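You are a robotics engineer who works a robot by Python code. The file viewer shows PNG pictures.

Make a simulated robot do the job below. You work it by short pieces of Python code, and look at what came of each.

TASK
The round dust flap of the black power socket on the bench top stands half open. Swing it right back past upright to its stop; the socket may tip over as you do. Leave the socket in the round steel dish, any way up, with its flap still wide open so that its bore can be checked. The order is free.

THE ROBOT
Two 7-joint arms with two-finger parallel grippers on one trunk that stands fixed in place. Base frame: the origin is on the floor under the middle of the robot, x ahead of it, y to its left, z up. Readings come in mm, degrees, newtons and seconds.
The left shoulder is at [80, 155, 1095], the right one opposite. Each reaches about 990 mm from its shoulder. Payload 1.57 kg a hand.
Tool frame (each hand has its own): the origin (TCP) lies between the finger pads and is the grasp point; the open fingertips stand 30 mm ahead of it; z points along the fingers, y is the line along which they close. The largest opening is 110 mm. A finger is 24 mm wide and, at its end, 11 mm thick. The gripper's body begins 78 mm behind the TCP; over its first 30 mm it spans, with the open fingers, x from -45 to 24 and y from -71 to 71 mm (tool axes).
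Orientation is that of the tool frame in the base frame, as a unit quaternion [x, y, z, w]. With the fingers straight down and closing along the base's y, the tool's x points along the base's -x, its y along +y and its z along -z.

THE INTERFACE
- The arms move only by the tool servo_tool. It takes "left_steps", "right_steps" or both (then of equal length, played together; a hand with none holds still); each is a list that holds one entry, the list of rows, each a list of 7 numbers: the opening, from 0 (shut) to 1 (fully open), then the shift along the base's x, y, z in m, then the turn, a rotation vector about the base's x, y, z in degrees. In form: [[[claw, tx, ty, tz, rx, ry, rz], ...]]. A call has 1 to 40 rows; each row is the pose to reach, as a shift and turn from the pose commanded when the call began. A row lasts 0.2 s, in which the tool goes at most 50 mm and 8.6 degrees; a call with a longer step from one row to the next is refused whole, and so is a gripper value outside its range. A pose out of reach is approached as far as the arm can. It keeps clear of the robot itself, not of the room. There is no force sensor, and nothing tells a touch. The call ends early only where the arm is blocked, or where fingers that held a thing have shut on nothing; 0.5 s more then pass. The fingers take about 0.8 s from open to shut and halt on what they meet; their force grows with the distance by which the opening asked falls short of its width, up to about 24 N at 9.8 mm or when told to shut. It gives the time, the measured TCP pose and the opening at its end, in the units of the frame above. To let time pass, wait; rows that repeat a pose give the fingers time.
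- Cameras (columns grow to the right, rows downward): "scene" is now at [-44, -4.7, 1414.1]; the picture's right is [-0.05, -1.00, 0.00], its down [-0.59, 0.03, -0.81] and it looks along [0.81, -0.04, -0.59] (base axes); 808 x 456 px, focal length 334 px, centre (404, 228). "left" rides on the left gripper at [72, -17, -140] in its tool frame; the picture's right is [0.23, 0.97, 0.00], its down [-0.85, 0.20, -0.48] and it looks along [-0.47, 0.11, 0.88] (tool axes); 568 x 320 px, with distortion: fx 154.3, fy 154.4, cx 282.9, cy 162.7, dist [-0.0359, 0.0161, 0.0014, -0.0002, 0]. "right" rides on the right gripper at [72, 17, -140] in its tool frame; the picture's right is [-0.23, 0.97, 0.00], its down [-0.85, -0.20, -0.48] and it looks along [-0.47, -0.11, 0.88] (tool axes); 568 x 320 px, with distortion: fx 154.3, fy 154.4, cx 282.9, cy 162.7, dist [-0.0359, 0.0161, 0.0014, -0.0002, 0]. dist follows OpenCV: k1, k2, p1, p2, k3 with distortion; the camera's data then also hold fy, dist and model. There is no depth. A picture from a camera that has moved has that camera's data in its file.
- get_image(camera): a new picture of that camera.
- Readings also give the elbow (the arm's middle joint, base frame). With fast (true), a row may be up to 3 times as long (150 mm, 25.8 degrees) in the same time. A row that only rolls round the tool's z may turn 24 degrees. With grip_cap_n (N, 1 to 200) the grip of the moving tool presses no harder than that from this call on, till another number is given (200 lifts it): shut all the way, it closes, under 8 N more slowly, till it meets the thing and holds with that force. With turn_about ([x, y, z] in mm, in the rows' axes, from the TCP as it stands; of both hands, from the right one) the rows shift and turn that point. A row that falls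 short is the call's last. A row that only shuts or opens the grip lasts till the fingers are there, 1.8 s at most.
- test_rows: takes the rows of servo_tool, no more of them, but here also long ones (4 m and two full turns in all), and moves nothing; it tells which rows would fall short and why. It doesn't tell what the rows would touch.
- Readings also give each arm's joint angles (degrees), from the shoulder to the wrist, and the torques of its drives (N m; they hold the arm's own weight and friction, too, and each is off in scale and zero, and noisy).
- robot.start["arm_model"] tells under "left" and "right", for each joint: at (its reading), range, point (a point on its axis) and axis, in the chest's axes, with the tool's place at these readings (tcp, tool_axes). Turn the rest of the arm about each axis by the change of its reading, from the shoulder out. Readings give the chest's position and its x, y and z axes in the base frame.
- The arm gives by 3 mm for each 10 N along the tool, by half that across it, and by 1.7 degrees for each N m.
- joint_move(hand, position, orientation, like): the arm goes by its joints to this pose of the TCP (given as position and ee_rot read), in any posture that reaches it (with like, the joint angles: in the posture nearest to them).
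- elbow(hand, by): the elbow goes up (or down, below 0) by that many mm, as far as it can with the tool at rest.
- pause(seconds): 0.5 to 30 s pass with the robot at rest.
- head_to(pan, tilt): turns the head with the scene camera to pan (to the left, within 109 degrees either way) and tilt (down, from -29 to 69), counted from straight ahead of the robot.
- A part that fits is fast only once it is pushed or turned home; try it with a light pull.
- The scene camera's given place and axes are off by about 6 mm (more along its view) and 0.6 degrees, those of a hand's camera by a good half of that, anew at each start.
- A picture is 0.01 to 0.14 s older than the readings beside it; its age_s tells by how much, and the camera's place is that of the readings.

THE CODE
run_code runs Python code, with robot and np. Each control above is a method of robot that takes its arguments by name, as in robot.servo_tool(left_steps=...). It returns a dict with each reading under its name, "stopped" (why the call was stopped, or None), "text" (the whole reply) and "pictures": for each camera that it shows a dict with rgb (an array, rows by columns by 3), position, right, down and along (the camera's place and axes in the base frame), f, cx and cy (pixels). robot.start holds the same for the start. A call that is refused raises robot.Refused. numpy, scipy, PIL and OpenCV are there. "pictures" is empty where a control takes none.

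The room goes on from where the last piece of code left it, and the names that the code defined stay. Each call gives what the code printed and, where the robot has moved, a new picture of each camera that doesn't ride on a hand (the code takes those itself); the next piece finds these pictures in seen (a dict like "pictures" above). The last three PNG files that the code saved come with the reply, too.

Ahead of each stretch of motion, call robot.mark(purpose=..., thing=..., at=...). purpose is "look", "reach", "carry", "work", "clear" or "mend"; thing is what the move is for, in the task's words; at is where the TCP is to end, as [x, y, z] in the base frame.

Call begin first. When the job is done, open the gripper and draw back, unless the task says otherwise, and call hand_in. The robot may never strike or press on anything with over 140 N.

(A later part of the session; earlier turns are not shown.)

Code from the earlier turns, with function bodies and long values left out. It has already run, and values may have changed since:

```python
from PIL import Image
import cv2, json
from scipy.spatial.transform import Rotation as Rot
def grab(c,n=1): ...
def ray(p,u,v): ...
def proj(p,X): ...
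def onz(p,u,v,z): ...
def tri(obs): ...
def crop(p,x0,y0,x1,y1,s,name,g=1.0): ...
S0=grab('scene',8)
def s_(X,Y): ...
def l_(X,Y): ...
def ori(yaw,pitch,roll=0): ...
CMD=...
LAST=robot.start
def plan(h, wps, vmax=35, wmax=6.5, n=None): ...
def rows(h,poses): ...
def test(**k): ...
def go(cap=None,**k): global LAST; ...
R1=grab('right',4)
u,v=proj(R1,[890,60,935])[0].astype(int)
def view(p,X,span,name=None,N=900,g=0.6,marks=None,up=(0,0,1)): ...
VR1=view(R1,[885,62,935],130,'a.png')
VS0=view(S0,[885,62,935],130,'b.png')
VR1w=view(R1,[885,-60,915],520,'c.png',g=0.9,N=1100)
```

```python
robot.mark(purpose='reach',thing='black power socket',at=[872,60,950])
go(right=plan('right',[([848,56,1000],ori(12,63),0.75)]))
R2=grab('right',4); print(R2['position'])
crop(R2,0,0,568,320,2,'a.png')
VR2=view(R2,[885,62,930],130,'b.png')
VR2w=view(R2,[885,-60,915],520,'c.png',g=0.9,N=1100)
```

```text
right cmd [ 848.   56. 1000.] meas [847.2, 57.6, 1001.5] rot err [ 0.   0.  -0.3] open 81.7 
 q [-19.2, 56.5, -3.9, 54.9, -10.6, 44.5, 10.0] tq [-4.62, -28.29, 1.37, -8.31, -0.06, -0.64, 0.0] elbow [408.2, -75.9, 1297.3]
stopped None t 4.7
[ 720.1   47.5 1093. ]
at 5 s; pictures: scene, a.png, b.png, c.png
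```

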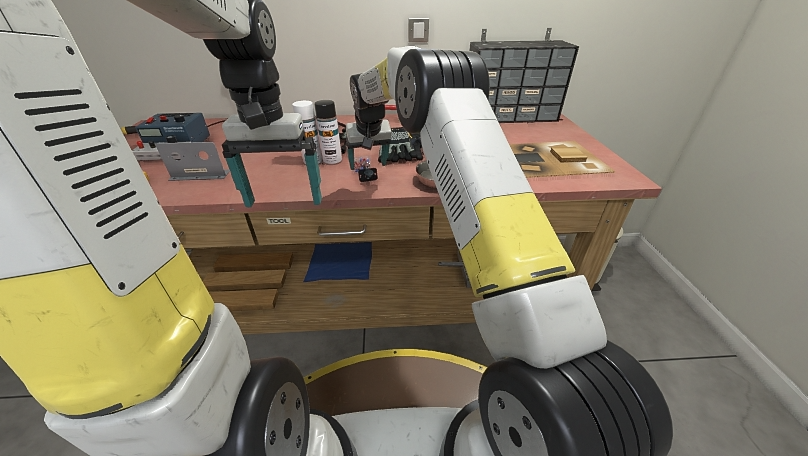

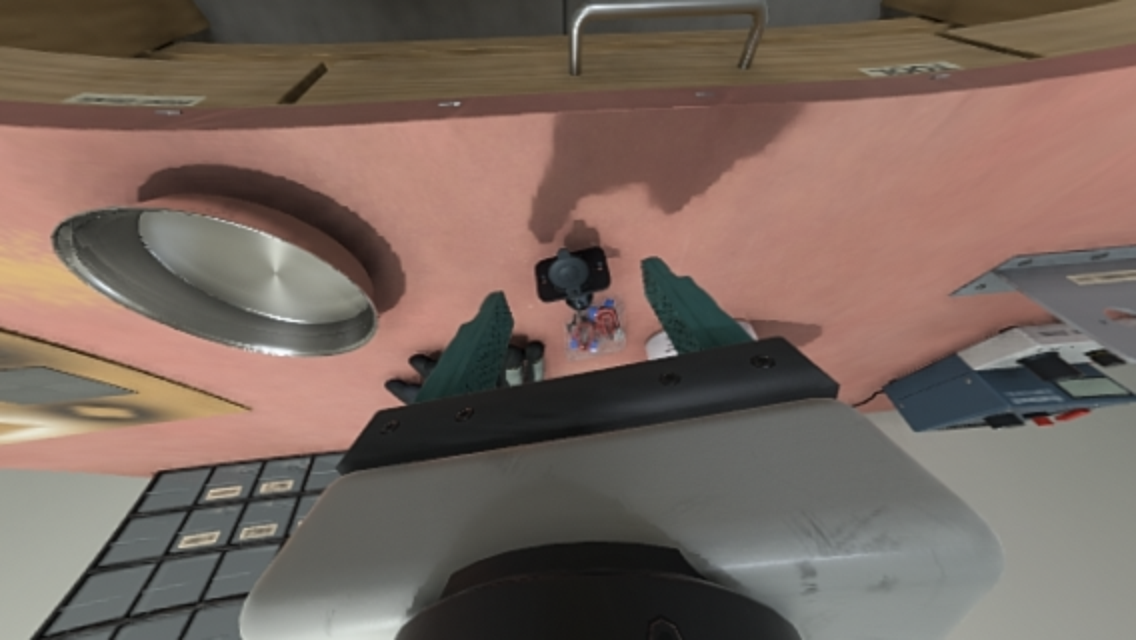

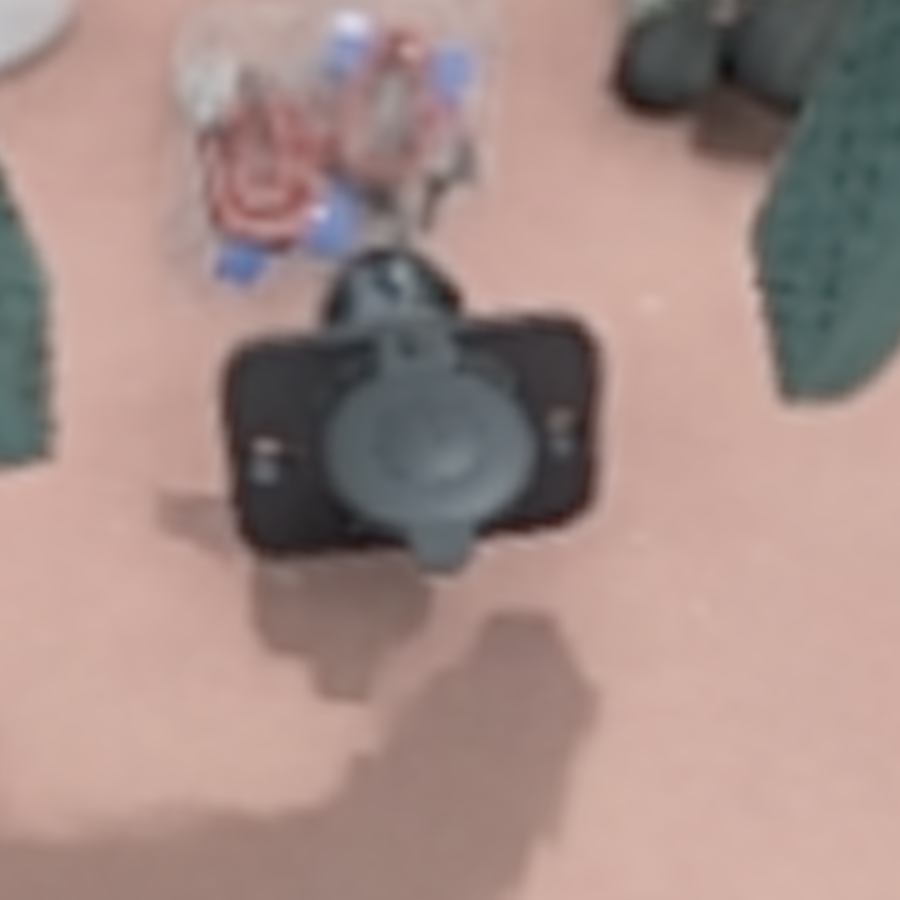

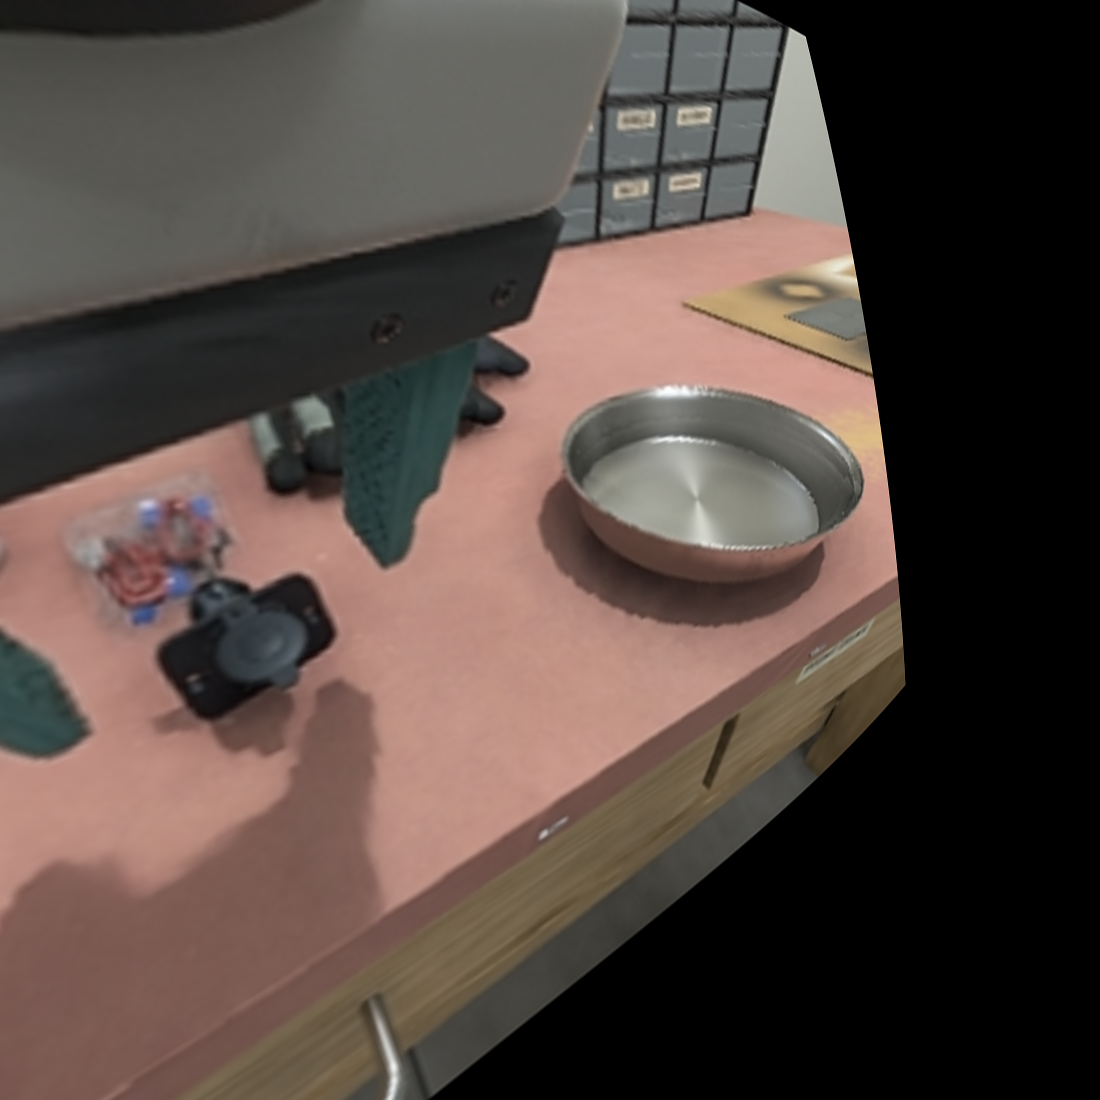

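```python
for n,a,b in [('holeL',(296,478),(265,460)),('holeR',(591,510),(561,430)),('tab',(382,565),(443,572)),('flapc',(420,462),(430,448)),('speck',(780,462),(650,301)),('blue',(675,236),(452,70)),('blue2',(388,355),(240,263)),('blue3',(510,324),(333,230))]:
    print(n,tri([(VR1,*a),(VR2,*b)]))
for n,a,b in [('dishc',(740,547),(697,494)),('card',(862,367),(683,304)),('staple',(424,801),(553,828)),('staple2',(816,749),(817,650)),('handle',(264,899),(372,999))]:
    print(n,tri([(VR1w,*a),(VR2w,*b)]))
for z in (905,910,915,920):
    print(z,onz(VR1w,200,800,z),onz(VR1w,900,707,z),onz(VR2w,400,905,z),onz(VR2w,800,642,z))
# ortho top view on bench plane for both pictures
def ortho(p,z,x0,x1,y0,y1,s=2):
    xs=np.arange(x1,x0,-1/s);ys=np.arange(y1,y0,-1/s);Y,X=np.meshgrid(ys,xs)
    m=proj(p,np.stack([X.ravel(),Y.ravel(),np.full(X.size,z)],1)).reshape(*X.shape,2).astype(np.float32)
    return cv2.remap(p['rgb'].astype(np.float32),m[...,0],m[...,1],cv2.INTER_CUBIC)
for z in range(896,930,2):
    out=[]
    for box in [(900,990,-70,15),(860,960,120,200),(820,900,-350,-260)]:
        a,b=[ortho(p,z,*box,s=1).mean(2) for p in (R1,R2)]
        a,b=[cv2.GaussianBlur(t,(0,0),1.2)-cv2.GaussianBlur(t,(0,0),6) for t in (a,b)]
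        out.append(round(np.corrcoef(a.ravel(),b.ravel())[0,1],2))
    print(z,out)
def fingers(pos,rot,op):
    M=[]
    for s in (1,-1):
        y0,y1=s*op/2,s*(op/2+11)
        M.append(pos+rot.apply([[12,y0,-30],[12,y0,30],[12,y1,30],[-12,y1,30],[-12,y0,30],[12,y0,30],[-12,y0,30],[-12,y0,-30]]))
    return M
def meas(h,r=None):
    r=r or LAST; return np.array(r[h+'_position']),Rot.from_quat(r[h+'_ee_rot']),r[h+'_opening']
M2=meas('right')
VF=view(R2,M2[0]+M2[1].apply([0,0,20]),150,'a.png',marks=fingers(*M2))
```

```text
holeL (array([891. ,  91. , 919.2]), [0.2, 0.2])
holeR (array([902.8,  46.1, 918.2]), [0.1, 0.1])
tab (array([860.5,  60.9, 931.1]), [0.2, 0.2])
flapc (array([879.7,  64.3, 935.4]), [0.0, 0.0])
speck (array([961.6,  30.5, 897.3]), [0.2, 0.2])
blue (array([1032.1,   74.3,  903.2]), [0.3, 0.3])
blue2 (array([960.7, 109.1, 902. ]), [0.0, 0.0])
blue3 (array([974.4,  91.3, 903.7]), [2.8, 2.8])
dishc (array([ 884.9, -156.5,  907.6]), [1.1, 1.1])
card (array([1140.1, -387.2,  896.7]), [0.4, 0.4])
staple (array([790.3,   0.4, 877.8]), [0.3, 0.3])
staple2 (array([ 792.5, -156.6,  871.4]), [0.3, 0.3])
handle (array([801.2,  84.1, 794. ]), [0.6, 0.6])
905 [785.3  66.5 905. ] [ 785.8 -175.4  905. ] [788.1  55.8 905. ] [ 788.  -122.9  905. ]
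910 [782.2  63.7 910. ] [ 782.7 -171.1  910. ] [786.2  55.6 910. ] [ 786.2 -118.4  910. ]
915 [779.1  60.8 915. ] [ 779.5 -166.9  915. ] [784.4  55.4 915. ] [ 784.4 -113.8  915. ]
920 [776.  58. 920.] [ 776.4 -162.6  920. ] [782.6  55.1 920. ] [ 782.6 -109.3  920. ]
896 [np.float64(0.05), np.float64(0.06), np.float64(-0.03)]
898 [np.float64(0.04), np.float64(0.03), np.float64(-0.03)]
900 [np.float64(0.02), np.float64(-0.01), np.float64(-0.02)]
902 [np.float64(0.02), np.float64(-0.05), np.float64(-0.01)]
904 [np.float64(0.03), np.float64(-0.08), np.float64(-0.01)]
906 [np.float64(0.05), np.float64(-0.11), np.float64(-0.0)]
908 [np.float64(0.07), np.float64(-0.13), np.float64(0.01)]
910 [np.float64(0.09), np.float64(-0.14), np.float64(0.01)]
912 [np.float64(0.11), np.float64(-0.13), np.float64(0.01)]
914 [np.float64(0.1), np.float64(-0.13), np.float64(-0.0)]
916 [np.float64(0.09), np.float64(-0.12), np.float64(-0.0)]
918 [np.float64(0.1), np.float64(-0.1), np.float64(-0.0)]
920 [np.float64(0.11), np.float64(-0.1), np.float64(0.0)]
922 [np.float64(0.12), np.float64(-0.1), np.float64(-0.0)]
924 [np.float64(0.12), np.float64(-0.09), np.float64(-0.0)]
926 [np.float64(0.13), np.float64(-0.09), np.float64(-0.0)]
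928 [np.float64(0.13), np.float64(-0.08), np.float64(-0.01)]
at 5 s; pictures: a.png
```

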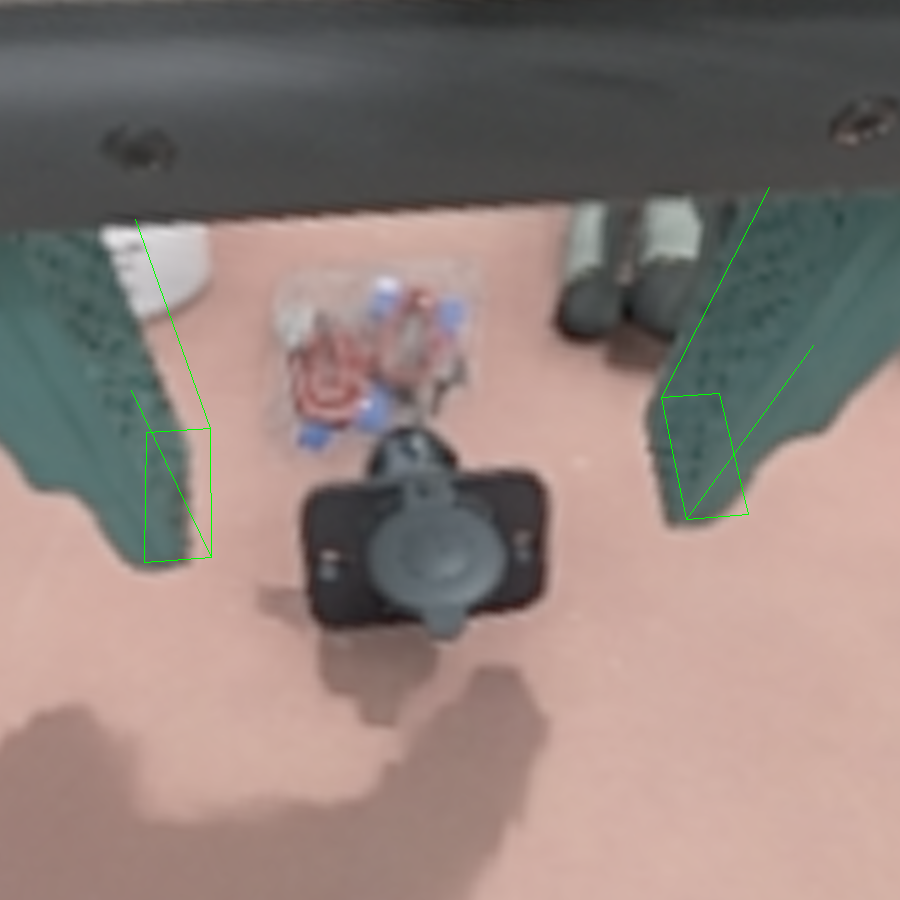

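```python
from scipy.optimize import least_squares
def frame(yaw,tilt):
    y,t=np.radians([yaw,tilt]); f=np.array([np.cos(y),np.sin(y),0]); w=np.array([-np.sin(y),np.cos(y),0]); Z=np.array([0,0,1.])
    return -f*np.cos(t)+Z*np.sin(t), f*np.sin(t)+Z*np.cos(t), w   # a (out of bore), u (to hinge), w (left)
E=[(VR2,'l',[(222,380),(233,500)]),(VR2,'r',[(602,360),(600,480)]),(VR2,'b',[(290,558),(380,549),(500,536),(560,528)]),(VR2,'t',[(260,339),(320,335),(480,319),(560,313)]),
   (VR1,'l',[(262,430),(263,530)]),(VR1,'r',[(641,440),(630,570)]),(VR1,'b',[(320,591),(450,606),(570,622)]),(VR1,'t',[(500,374),(590,381)])]
def res(x):
    c=x[:3];a,u,w=frame(x[3],x[4]);W,H=x[5:7];R=[]
    for V,k,pts in E:
        for q in pts:
            o,d=ray(V,*q); cc=c-3*a if k=='t' or (k=='r' and V is VR1) else c
            X=o+d*((cc-o)@a)/(d@a)-c
            R.append({'l':X@w-W/2,'r':X@w+W/2,'t':X@u-H/2,'b':X@u+H/2}[k])
    return R
s=least_squares(res,[897,68,918,14,10,55,36]); print(s.x,np.abs(s.fun).max())
a,u,w=frame(*s.x[3:5]); print('bottom',s.x[:3]-u*s.x[6]/2)
# dish rim fit
RIM=[(VR1w,[(591,492),(620,450),(720,425),(820,443),(900,486),(935,540),(900,587),(790,608),(700,588),(630,548)]),(VR2w,[(562,452),(590,408),(680,386),(770,399),(840,440),(863,485),(830,532),(740,551),(650,533),(590,500)])]
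def res2(x): return [np.linalg.norm(onz(V,*q,x[2])[:2]-x[:2])-x[3] for V,pts in RIM for q in pts]
s2=least_squares(res2,[900,-160,935,75]); print(s2.x,s2.fun)
print(onz(S0,415.8,170,935),onz(S0,464,170.5,935))
```

```text
[897.1  68.2 918.7  13.3  10.7  58.3  38.8] 0.6183926314334229
bottom [893.6  67.4 899.7]
[ 882.6 -154.2  938.    74.2] [ 0.2 -1.5  2.1  0.7 -0.6  0.1 -0.7  1.2  0.4 -1.4 -0.1 -0.6 -0.4  0.7
 -1.2 -0.7  0.4  1.3  0.1  0. ]
[926.5 -92.  935. ] [ 915.2 -245.3  935. ]
at 5 s; pictures: none, as the robot has not moved
```

```python
Rg=ori(13.8,63); pg=np.array([892,62.5,938.0])
pl=plan('right',[(pg,Rg,0.70)],vmax=20); test(right=pl)
robot.mark(purpose='reach',thing='black power socket',at=pg.tolist())
go(right=pl)
R3=grab('right',4); M3=meas('right')
VR3=view(R3,[895,67,920],130,'a.png',marks=fingers(*M3))
```

```text
every row is in reach
right cmd [892.   62.5 938. ] meas [889.1, 62.0, 939.0] rot err [ 0.2 -0.  -0.3] open 77.8 
 q [-16.4, 70.2, -1.8, 36.9, -9.8, 48.3, 5.4] tq [-5.92, -29.89, 1.76, -8.35, 0.07, -0.59, 0.05] elbow [446.9, -65.4, 1205.6]
stopped None t 6.1
at 6 s; pictures: scene, a.png
```

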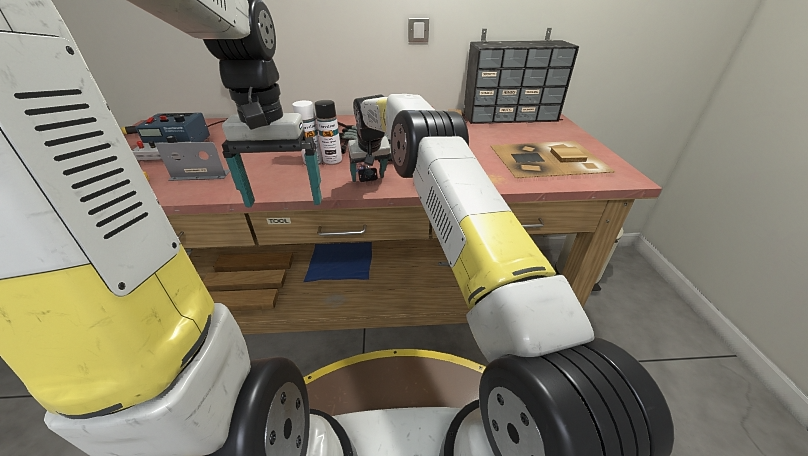

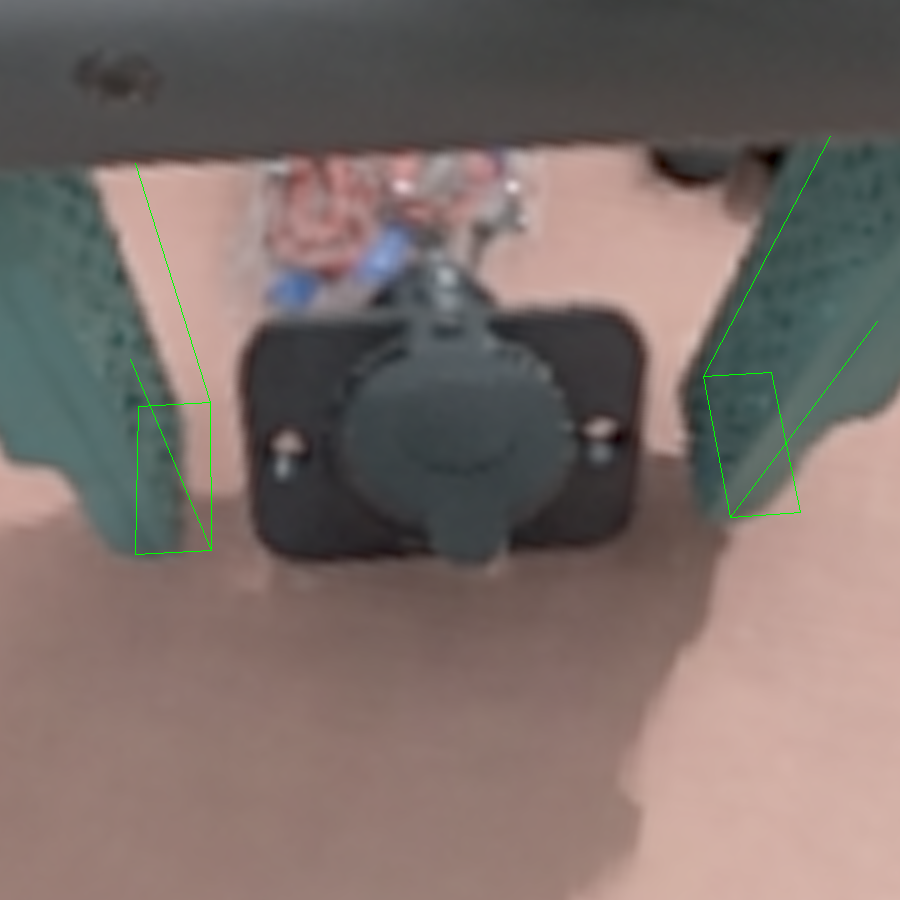

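```python
E+= [(VR3,'l',[(240,385),(251,510)]),(VR3,'r',[(647,370),(639,490)]),(VR3,'b',[(320,561),(410,556),(560,548)]),(VR3,'t',[(310,311),(530,305),(580,304)])]
s=least_squares(res,s.x); print(s.x,np.abs(s.fun).max())
print('tab',tri([(VR1,382,565),(VR2,443,572),(VR3,470,562)]),'hinge',tri([(VR2,415,335),(VR3,446,322)]))
a,u,w=frame(*s.x[3:5])
print('flange in tool',M3[1].inv().apply(s.x[:3]-M3[0]),M3[1].inv().apply(u)*100)
robot.mark(purpose='reach',thing='black power socket',at=[893.5,62,938])
go(right=[(np.array([893.5,62,937.5]),Rg,0.62)]+[(np.array([893.5,62,937.5]),Rg,0.0)]*3,cap=20)
R4=grab('right',4); M4=meas('right')
VR4=view(R4,[895,67,920],130,'a.png',marks=fingers(*M4))
```

```text
[896.5  67.9 919.5  12.8   9.3  58.1  39.3] 1.1805822796140752
tab (array([860. ,  60.4, 932. ]), [0.7, 0.4, 0.9]) hinge (array([899.8,  68.4, 938.7]), [0.1, 0.1])
flange in tool [ 1.2  4.  21.3] [-59.3   0.1 -80.5]
right cmd [893.5  62.  937.5] meas [892.0, 61.5, 938.7] rot err [ 0.1  0.1 -0.3] open 59.6 
 q [-16.2, 71.2, -1.7, 34.9, -9.7, 49.5, 5.1] tq [-5.37, -29.92, 1.35, -8.65, -0.02, -0.39, 0.02] elbow [450.5, -66.2, 1200.7]
stopped None t 7.5
at 8 s; pictures: scene, a.png
```

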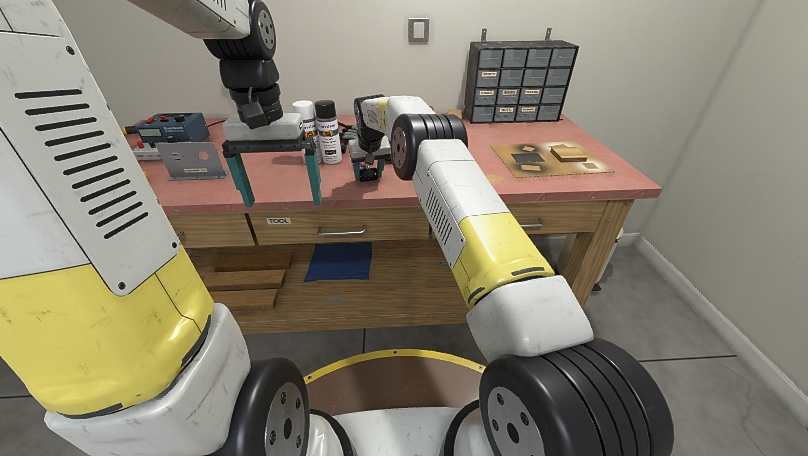

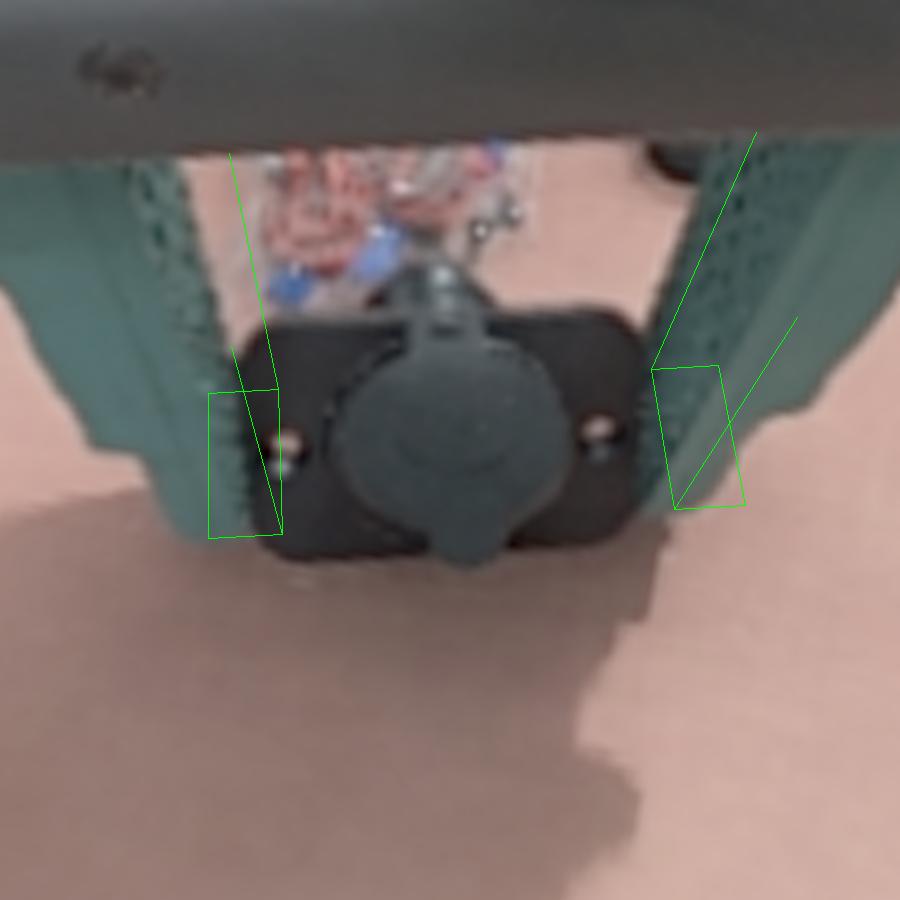

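```python
c_t=np.array([2.5,0,20.]); u_t=np.array([-0.593,0,-0.805]); a_t=np.array([0.805,0,-0.593]); H_t=c_t+2.5*a_t+18*u_t
def e_(t): t=np.radians(t); return -u_t*np.cos(t)+a_t*np.sin(t)
def n_(t): return e_(t+90)
RW=ori(27,45,90); 
print(RW.apply([1,0,0])*100, np.degrees((RW*Rg.inv()).magnitude()))
pW=np.array([865,-110,1035.])-RW.apply(c_t)
def leftpose(edge_t,phi,pR=None,RR=None):
    pR=pW if pR is None else pR; RR=RR or RW
    z=-e_(phi); z/=np.linalg.norm(z); x=np.array([0,-1.,0]); y=np.cross(z,x)
    tcp=edge_t-11*n_(phi)+30*e_(phi)
    return pR+RR.apply(tcp), RR*Rot.from_matrix(np.stack([x,y,z],1))
pL,RL=leftpose(H_t+31*e_(55)+35*e_(44),44)
print(pW,pL,RL.as_matrix().T*100,np.degrees((RL*CMD['left'][1].inv()).magnitude()))
def box(x0,x1,y0,y1,z0,z1,st=9):
    g=[np.linspace(a,b,max(2,int((b-a)/st)+1)) for a,b in((x0,x1),(y0,y1),(z0,z1))]; return np.stack(np.meshgrid(*g),-1).reshape(-1,3)
def handpts(h,op):
    cy=17 if h=='right' else -17
    return np.vstack([box(-12,12,op/2,op/2+18,-78,30),box(-12,12,-op/2-18,-op/2,-78,30),box(-45,24,-71,71,-135,-78),box(-50,50,-50,50,-290,-135,16),box(40,97,cy-25,cy+25,-175,-125)])
from scipy.spatial import cKDTree
def clear(pl_l,pl_r,opr=60):
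    for A,B in zip(pl_l,pl_r):
        X=A[0]+A[1].apply(handpts('left',A[2]*110)); Y=B[0]+B[1].apply(handpts('right',opr))
        print(round(cKDTree(X).query(Y)[0].min()),'zmin',round(X[:,2].min()),round(Y[:,2].min()),end=' | ')
    print()
plr=plan('right',[(CMD['right'][0]+[-10,-3,40],Rg,0),(pW,RW,0)],wmax=7.5); n=len(plr)
pll=plan('left',[(pL,RL,0)],n=n); print(n)
clear(pll,plr); test(left=pll,right=plr)
pe,Re=leftpose(H_t+30*e_(170)+22*n_(50),50)
clear([(pe,Re,0)],[plr[-1]]); test(left=pll+[(pe,Re,0)],right=plr+[plr[-1]])
```

```text
[-45.4  89.1  -0. ] 81.15553629800607
[ 853.5 -118.6 1049.1] [ 829.8  -33.1 1031.5] [[-63.  -32.1 -70.7]
 [ 69.7  16.8 -69.7]
 [ 34.2 -93.2  11.8]] 99.28544666611693
16
193 zmin 1088 910 | 179 zmin 1081 925 | 159 zmin 1070 946 | 144 zmin 1057 948 | 133 zmin 1046 951 | 108 zmin 1037 954 | 86 zmin 1029 957 | 67 zmin 1024 961 | 48 zmin 1019 965 | 32 zmin 1016 969 | 38 zmin 1014 974 | 61 zmin 996 979 | 68 zmin 977 985 | 56 zmin 954 990 | 49 zmin 934 993 | 47 zmin 927 994 | 
every row is in reach
18 zmin 988 994 | 
every row is in reach
at 8 s; pictures: scene
```

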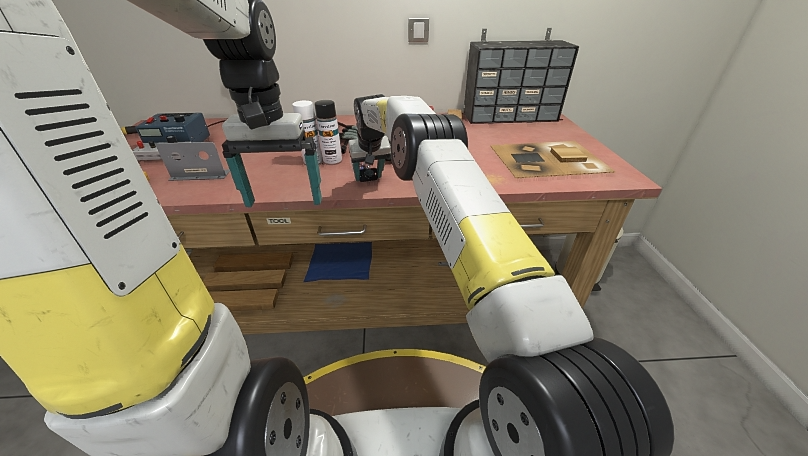

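```python
p0=CMD['left'][0]; D=np.linalg.norm(pL-p0)
pll2=[(p+np.array([0,50,0])*np.sin(np.pi*np.linalg.norm(p-p0)/D),r,o) for p,r,o in pll]
clear(pll2,plr); test(left=pll2,right=plr)
robot.mark(purpose='carry',thing='black power socket',at=pW.tolist())
go(left=pll2,right=plr)
R5=grab('right',4); L5=grab('left',4); M5=meas('right'); ML5=meas('left')
def T(M,X): return M[0]+M[1].apply(X)
def flapmarks(M,ths=(72,90,110,130,150,170),r=38,dy=4): return [T(M,H_t+r*e_(t)+[0,dy,0]) for t in ths]
VR5=view(R5,T(M5,H_t+[15,0,0]),150,'a.png',marks=fingers(*ML5)+flapmarks(M5),up=M5[1].apply([-1,0,0]))
VL5=view(L5,T(M5,H_t+[15,0,0]),150,'b.png',marks=fingers(*ML5)+fingers(*M5)+flapmarks(M5,dy=0),up=M5[1].apply([0,0,-1]))
```

```text
194 zmin 1088 910 | 181 zmin 1081 925 | 164 zmin 1070 946 | 157 zmin 1057 948 | 145 zmin 1046 951 | 124 zmin 1037 954 | 107 zmin 1029 957 | 90 zmin 1024 961 | 73 zmin 1019 965 | 61 zmin 1016 969 | 60 zmin 1014 974 | 72 zmin 996 979 | 80 zmin 977 985 | 61 zmin 954 990 | 50 zmin 934 993 | 47 zmin 927 994 | 
every row is in reach
left cmd [ 829.8  -33.1 1031.5] meas [830.7, -32.7, 1033.3] rot err [-0.3 -0.2  0.2] open 0.0 
 q [20.0, 71.2, 31.9, 64.0, 73.5, 60.4, -89.5] tq [-6.3, -29.06, 6.06, -5.06, 0.81, 0.82, -0.04] elbow [445.2, 281.7, 1170.1]
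right cmd [ 853.5 -118.6 1049.1] meas [851.5, -116.8, 1048.7] rot err [-0.1  0.  -0.2] open 59.6 
 q [5.4, 42.0, 6.0, 76.8, 23.5, 23.5, 38.9] tq [-5.45, -25.89, 3.02, -8.16, 0.33, -0.65, 0.11] elbow [372.4, -218.2, 1354.7]
stopped None t 11.9
at 12 s; pictures: scene, a.png, b.png
```

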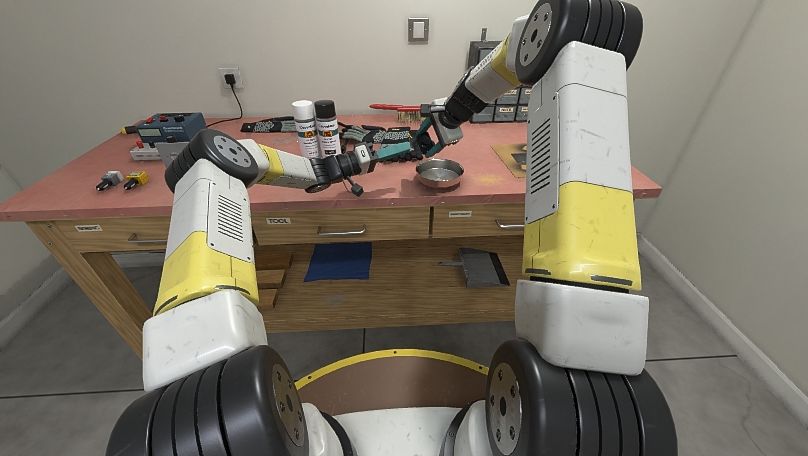

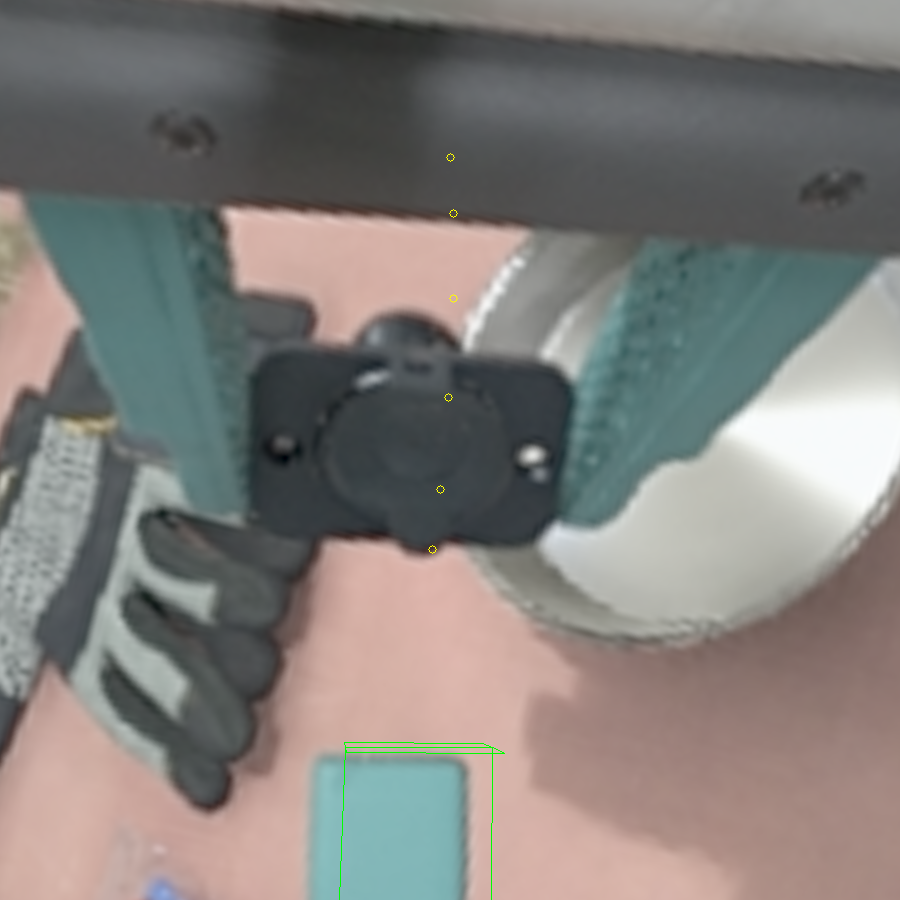

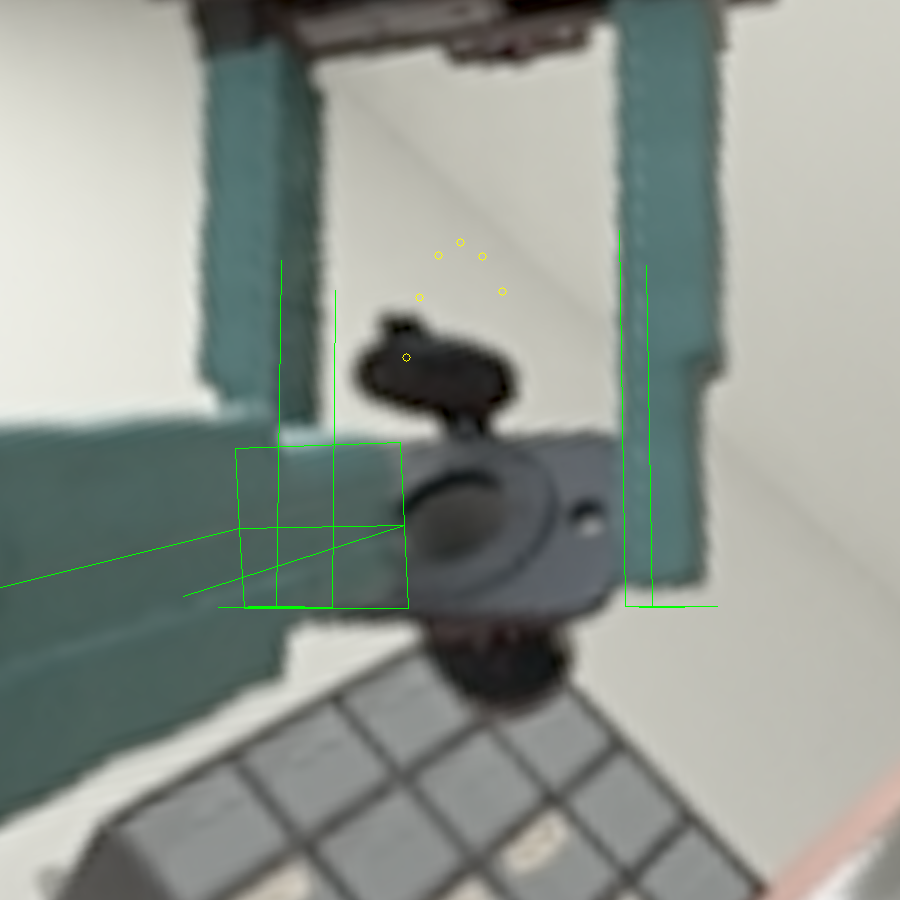

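```python
pRef=M5[0]-np.array([0.5,0.2,1.0])
def LP(th,r=29,phi=44): 
    p,R=leftpose(H_t+r*e_(th),phi,pRef); return (p,R,0)
wps=[LP(53,40),LP(60,31),LP(70),LP(80),LP(90),LP(100),LP(106)]
robot.mark(purpose='work',thing='round dust flap of the power socket',at=wps[-1][0].tolist())
pl=plan('left',wps,vmax=8); print(len(pl))
go(left=pl)
def look2(g=0.6):
    R=grab('right',4); L=grab('left',4); M=meas('right'); ML=meas('left')
    VR=view(R,T(M,H_t+[15,0,0]),150,'a.png',g=g,marks=flapmarks(M,dy=5),up=M[1].apply([-1,0,0]))
    VL=view(L,T(M,H_t+[15,0,0]),150,'b.png',g=g,marks=fingers(*M)+flapmarks(M,dy=0),up=M[1].apply([0,0,-1]))
    for s in (1,-1):
        q=M[1].inv().apply(T(ML,[0,11*s,30])-M[0])-H_t
        print('edge r',np.hypot(q[0],q[2]).round(1),'th',(np.degrees(np.arctan2(q@a_t,-q@u_t))%360).round(1),'y',q[1].round(1))
    print('right',M[0],M[2],LAST['right_joint torques'])
    return R,L,VR,VL
O6=look2()
```

```text
9
left cmd [ 831.2  -83.  1049.9] meas [830.5, -83.2, 1050.0] rot err [-0.3  0.   0.3] open 0.0 
 q [16.6, 70.6, 34.0, 65.0, 75.6, 55.8, -90.7] tq [-6.19, -30.0, 6.37, -4.87, 0.81, 0.76, -0.08] elbow [450.3, 260.0, 1179.6]
stopped None t 14.1
edge r 14.2 th 59.3 y -1.5
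edge r 29.1 th 106.1 y -1.5
right [ 851.5 -116.7 1048.9] 59.6 [-4.89, -26.09, 2.91, -7.89, 0.32, -0.55, 0.08]
at 14 s; pictures: scene, a.png, b.png
```

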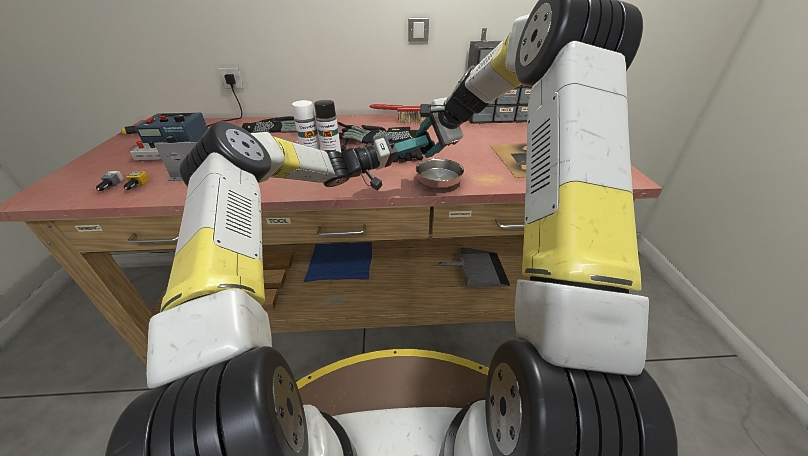

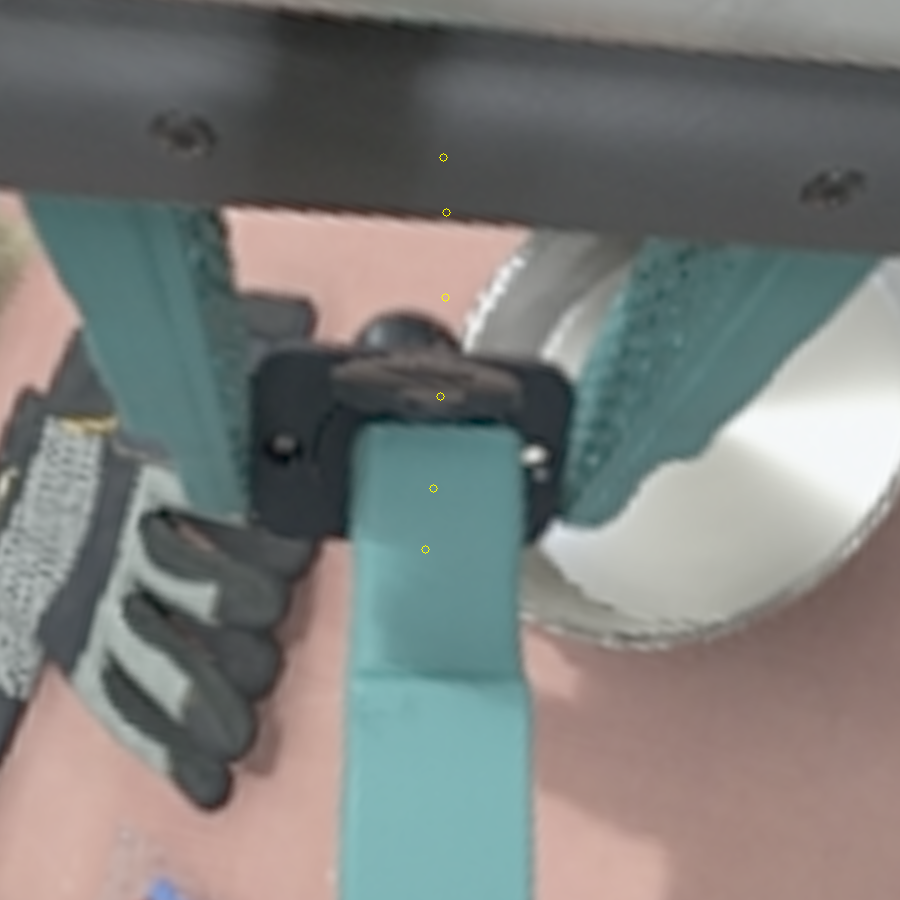

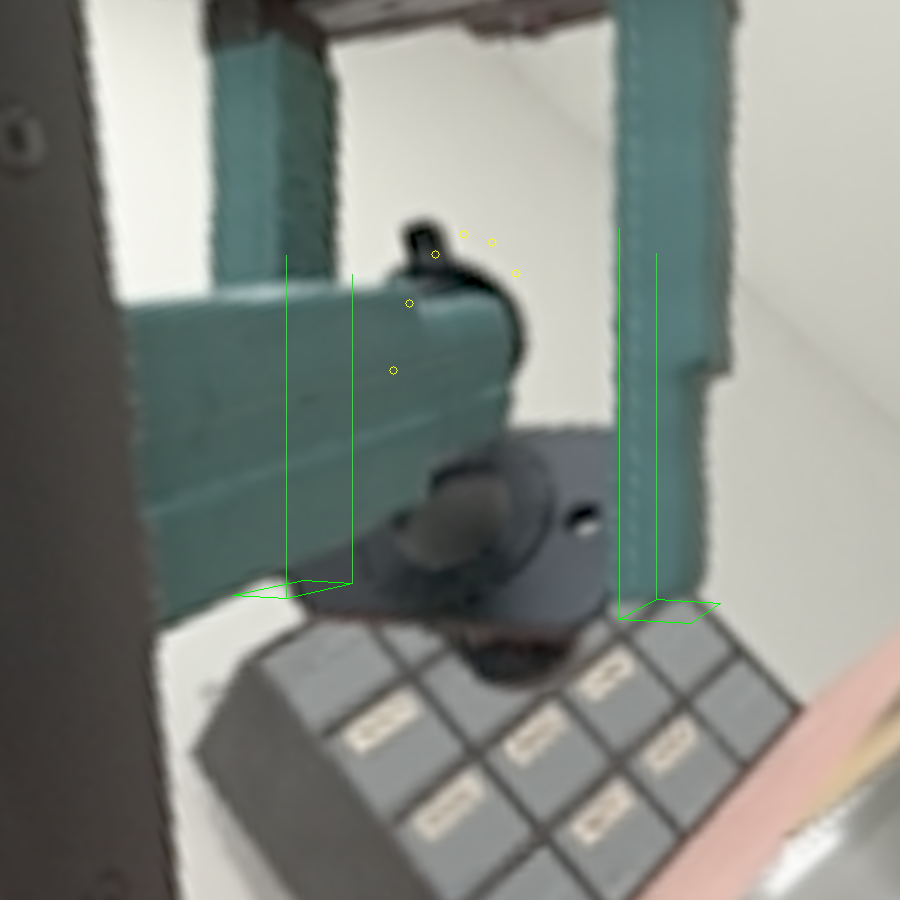

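```python
wps=[LP(113,30,46),LP(121,31,49)]
robot.mark(purpose='work',thing='round dust flap of the power socket',at=wps[-1][0].tolist())
go(left=plan('left',wps,vmax=4))
O7=look2()
```

```text
left cmd [ 828.2  -89.6 1055.6] meas [827.8, -89.0, 1054.5] rot err [-0.1  0.1 -0.1] open 0.0 
 q [16.9, 66.8, 34.5, 70.6, 78.6, 49.4, -93.0] tq [-6.3, -29.06, 6.46, -5.33, 0.7, 0.92, -0.07] elbow [444.2, 257.9, 1204.9]
stopped None t 15.2
edge r 12.6 th 80.4 y -2.1
edge r 30.6 th 118.3 y -2.1
right [ 851.8 -117.1 1048.8] 59.6 [-5.23, -25.15, 3.05, -8.79, 0.33, -0.51, 0.04]
at 15 s; pictures: scene, a.png, b.png
```

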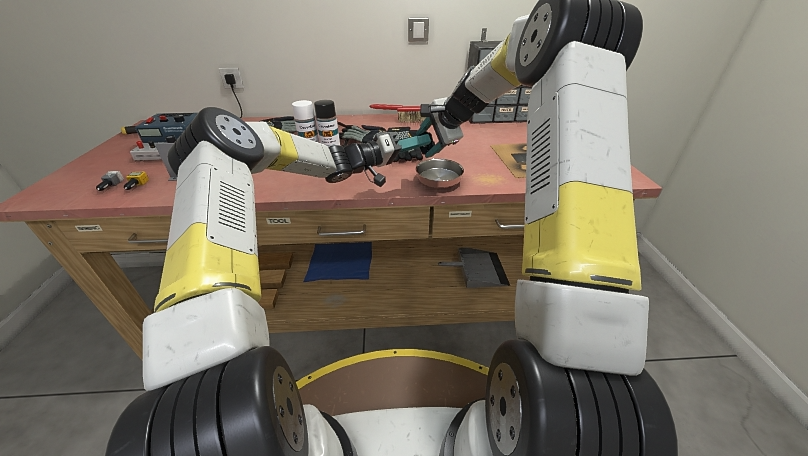

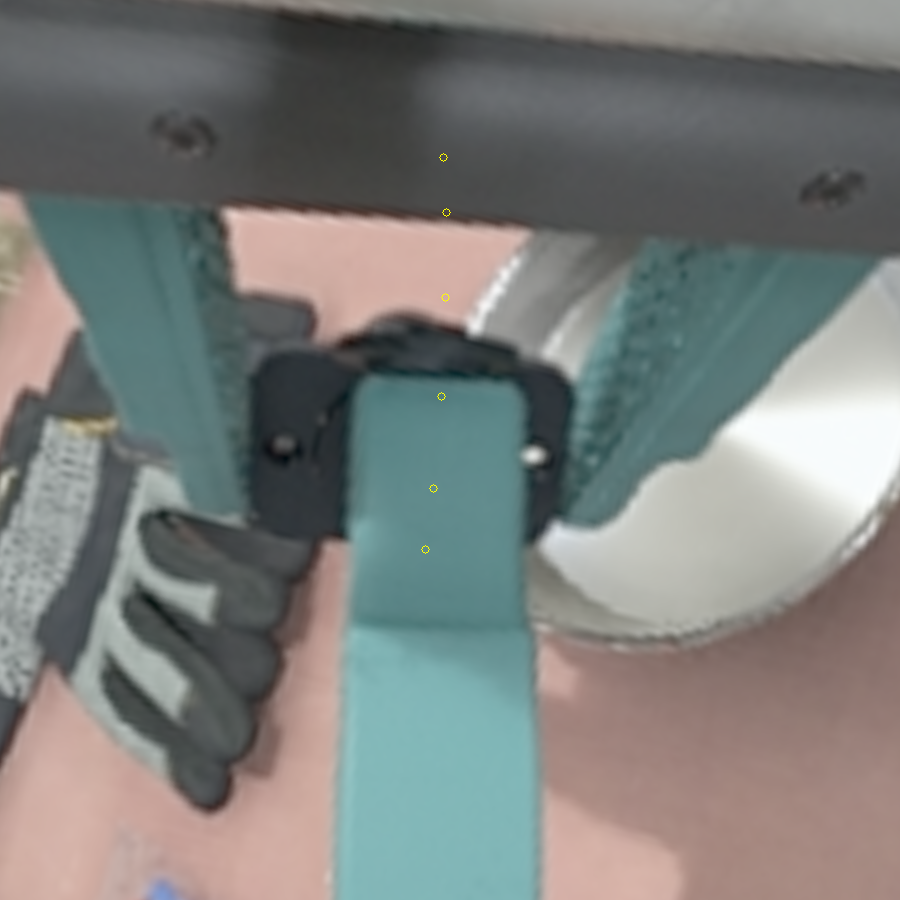

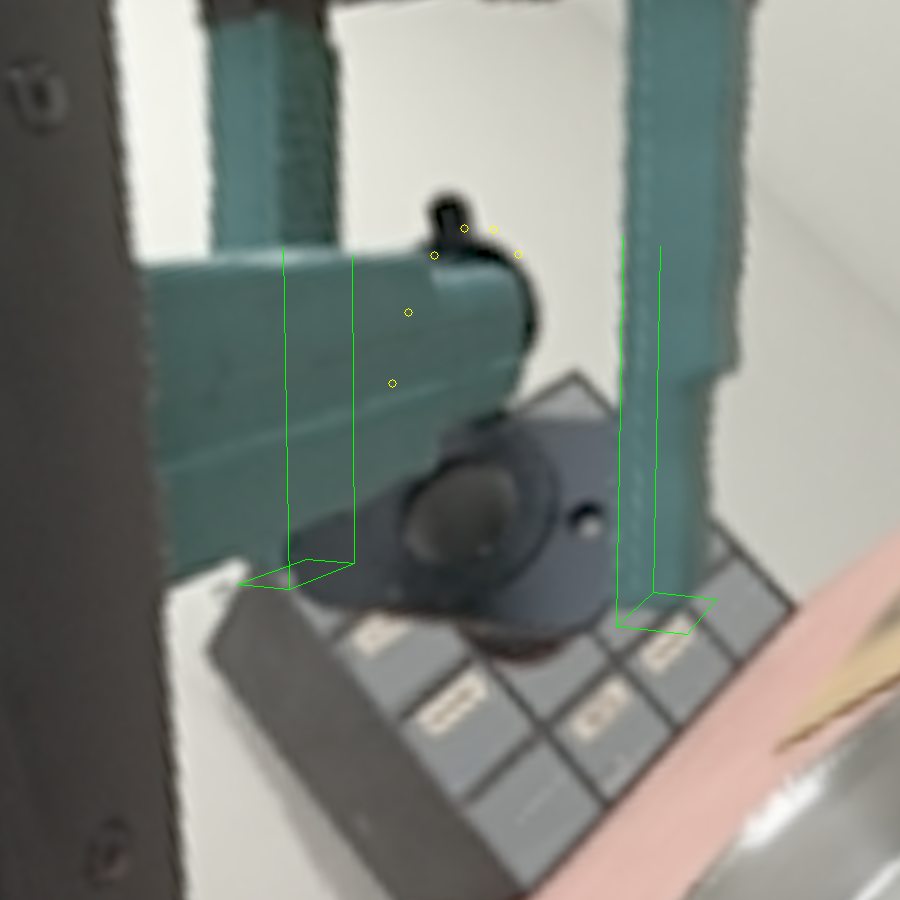

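```python
def tq(n=12):
    A=[]
    for i in range(n):
        r=robot.get_image(camera='right')
        if 'right_joint torques' not in r: print(r.keys()); return
        A.append(r['right_joint torques']+r['left_joint torques'])
    A=np.array(A); print(np.round(A.mean(0),2).tolist(),np.round(A.std(0),2).tolist()); return A.mean(0)
T7=tq()
wps=[LP(131,32,53)]
robot.mark(purpose='work',thing='round dust flap of the power socket',at=wps[-1][0].tolist())
go(left=plan('left',wps,vmax=3))
O8=look2(); T8=tq()
```

```text
dict_keys(['stopped', 'text', 'taken', 'pictures'])
left cmd [ 827.1  -94.7 1058.9] meas [824.5, -94.9, 1059.1] rot err [-0.  -0.1  0. ] open 0.0 
 q [16.6, 63.7, 34.3, 75.2, 83.1, 44.4, -96.7] tq [-5.17, -28.67, 7.02, -4.86, 0.66, 0.87, -0.11] elbow [437.0, 262.4, 1224.9]
stopped None t 16.2
edge r 13.4 th 106.2 y -2.7
edge r 33.7 th 129.3 y -2.7
right [ 851.7 -117.1 1048.8] 59.6 [-4.68, -25.57, 3.11, -8.13, 0.36, -0.7, 0.09]
dict_keys(['stopped', 'text', 'taken', 'pictures'])
at 16 s; pictures: scene, a.png, b.png
```

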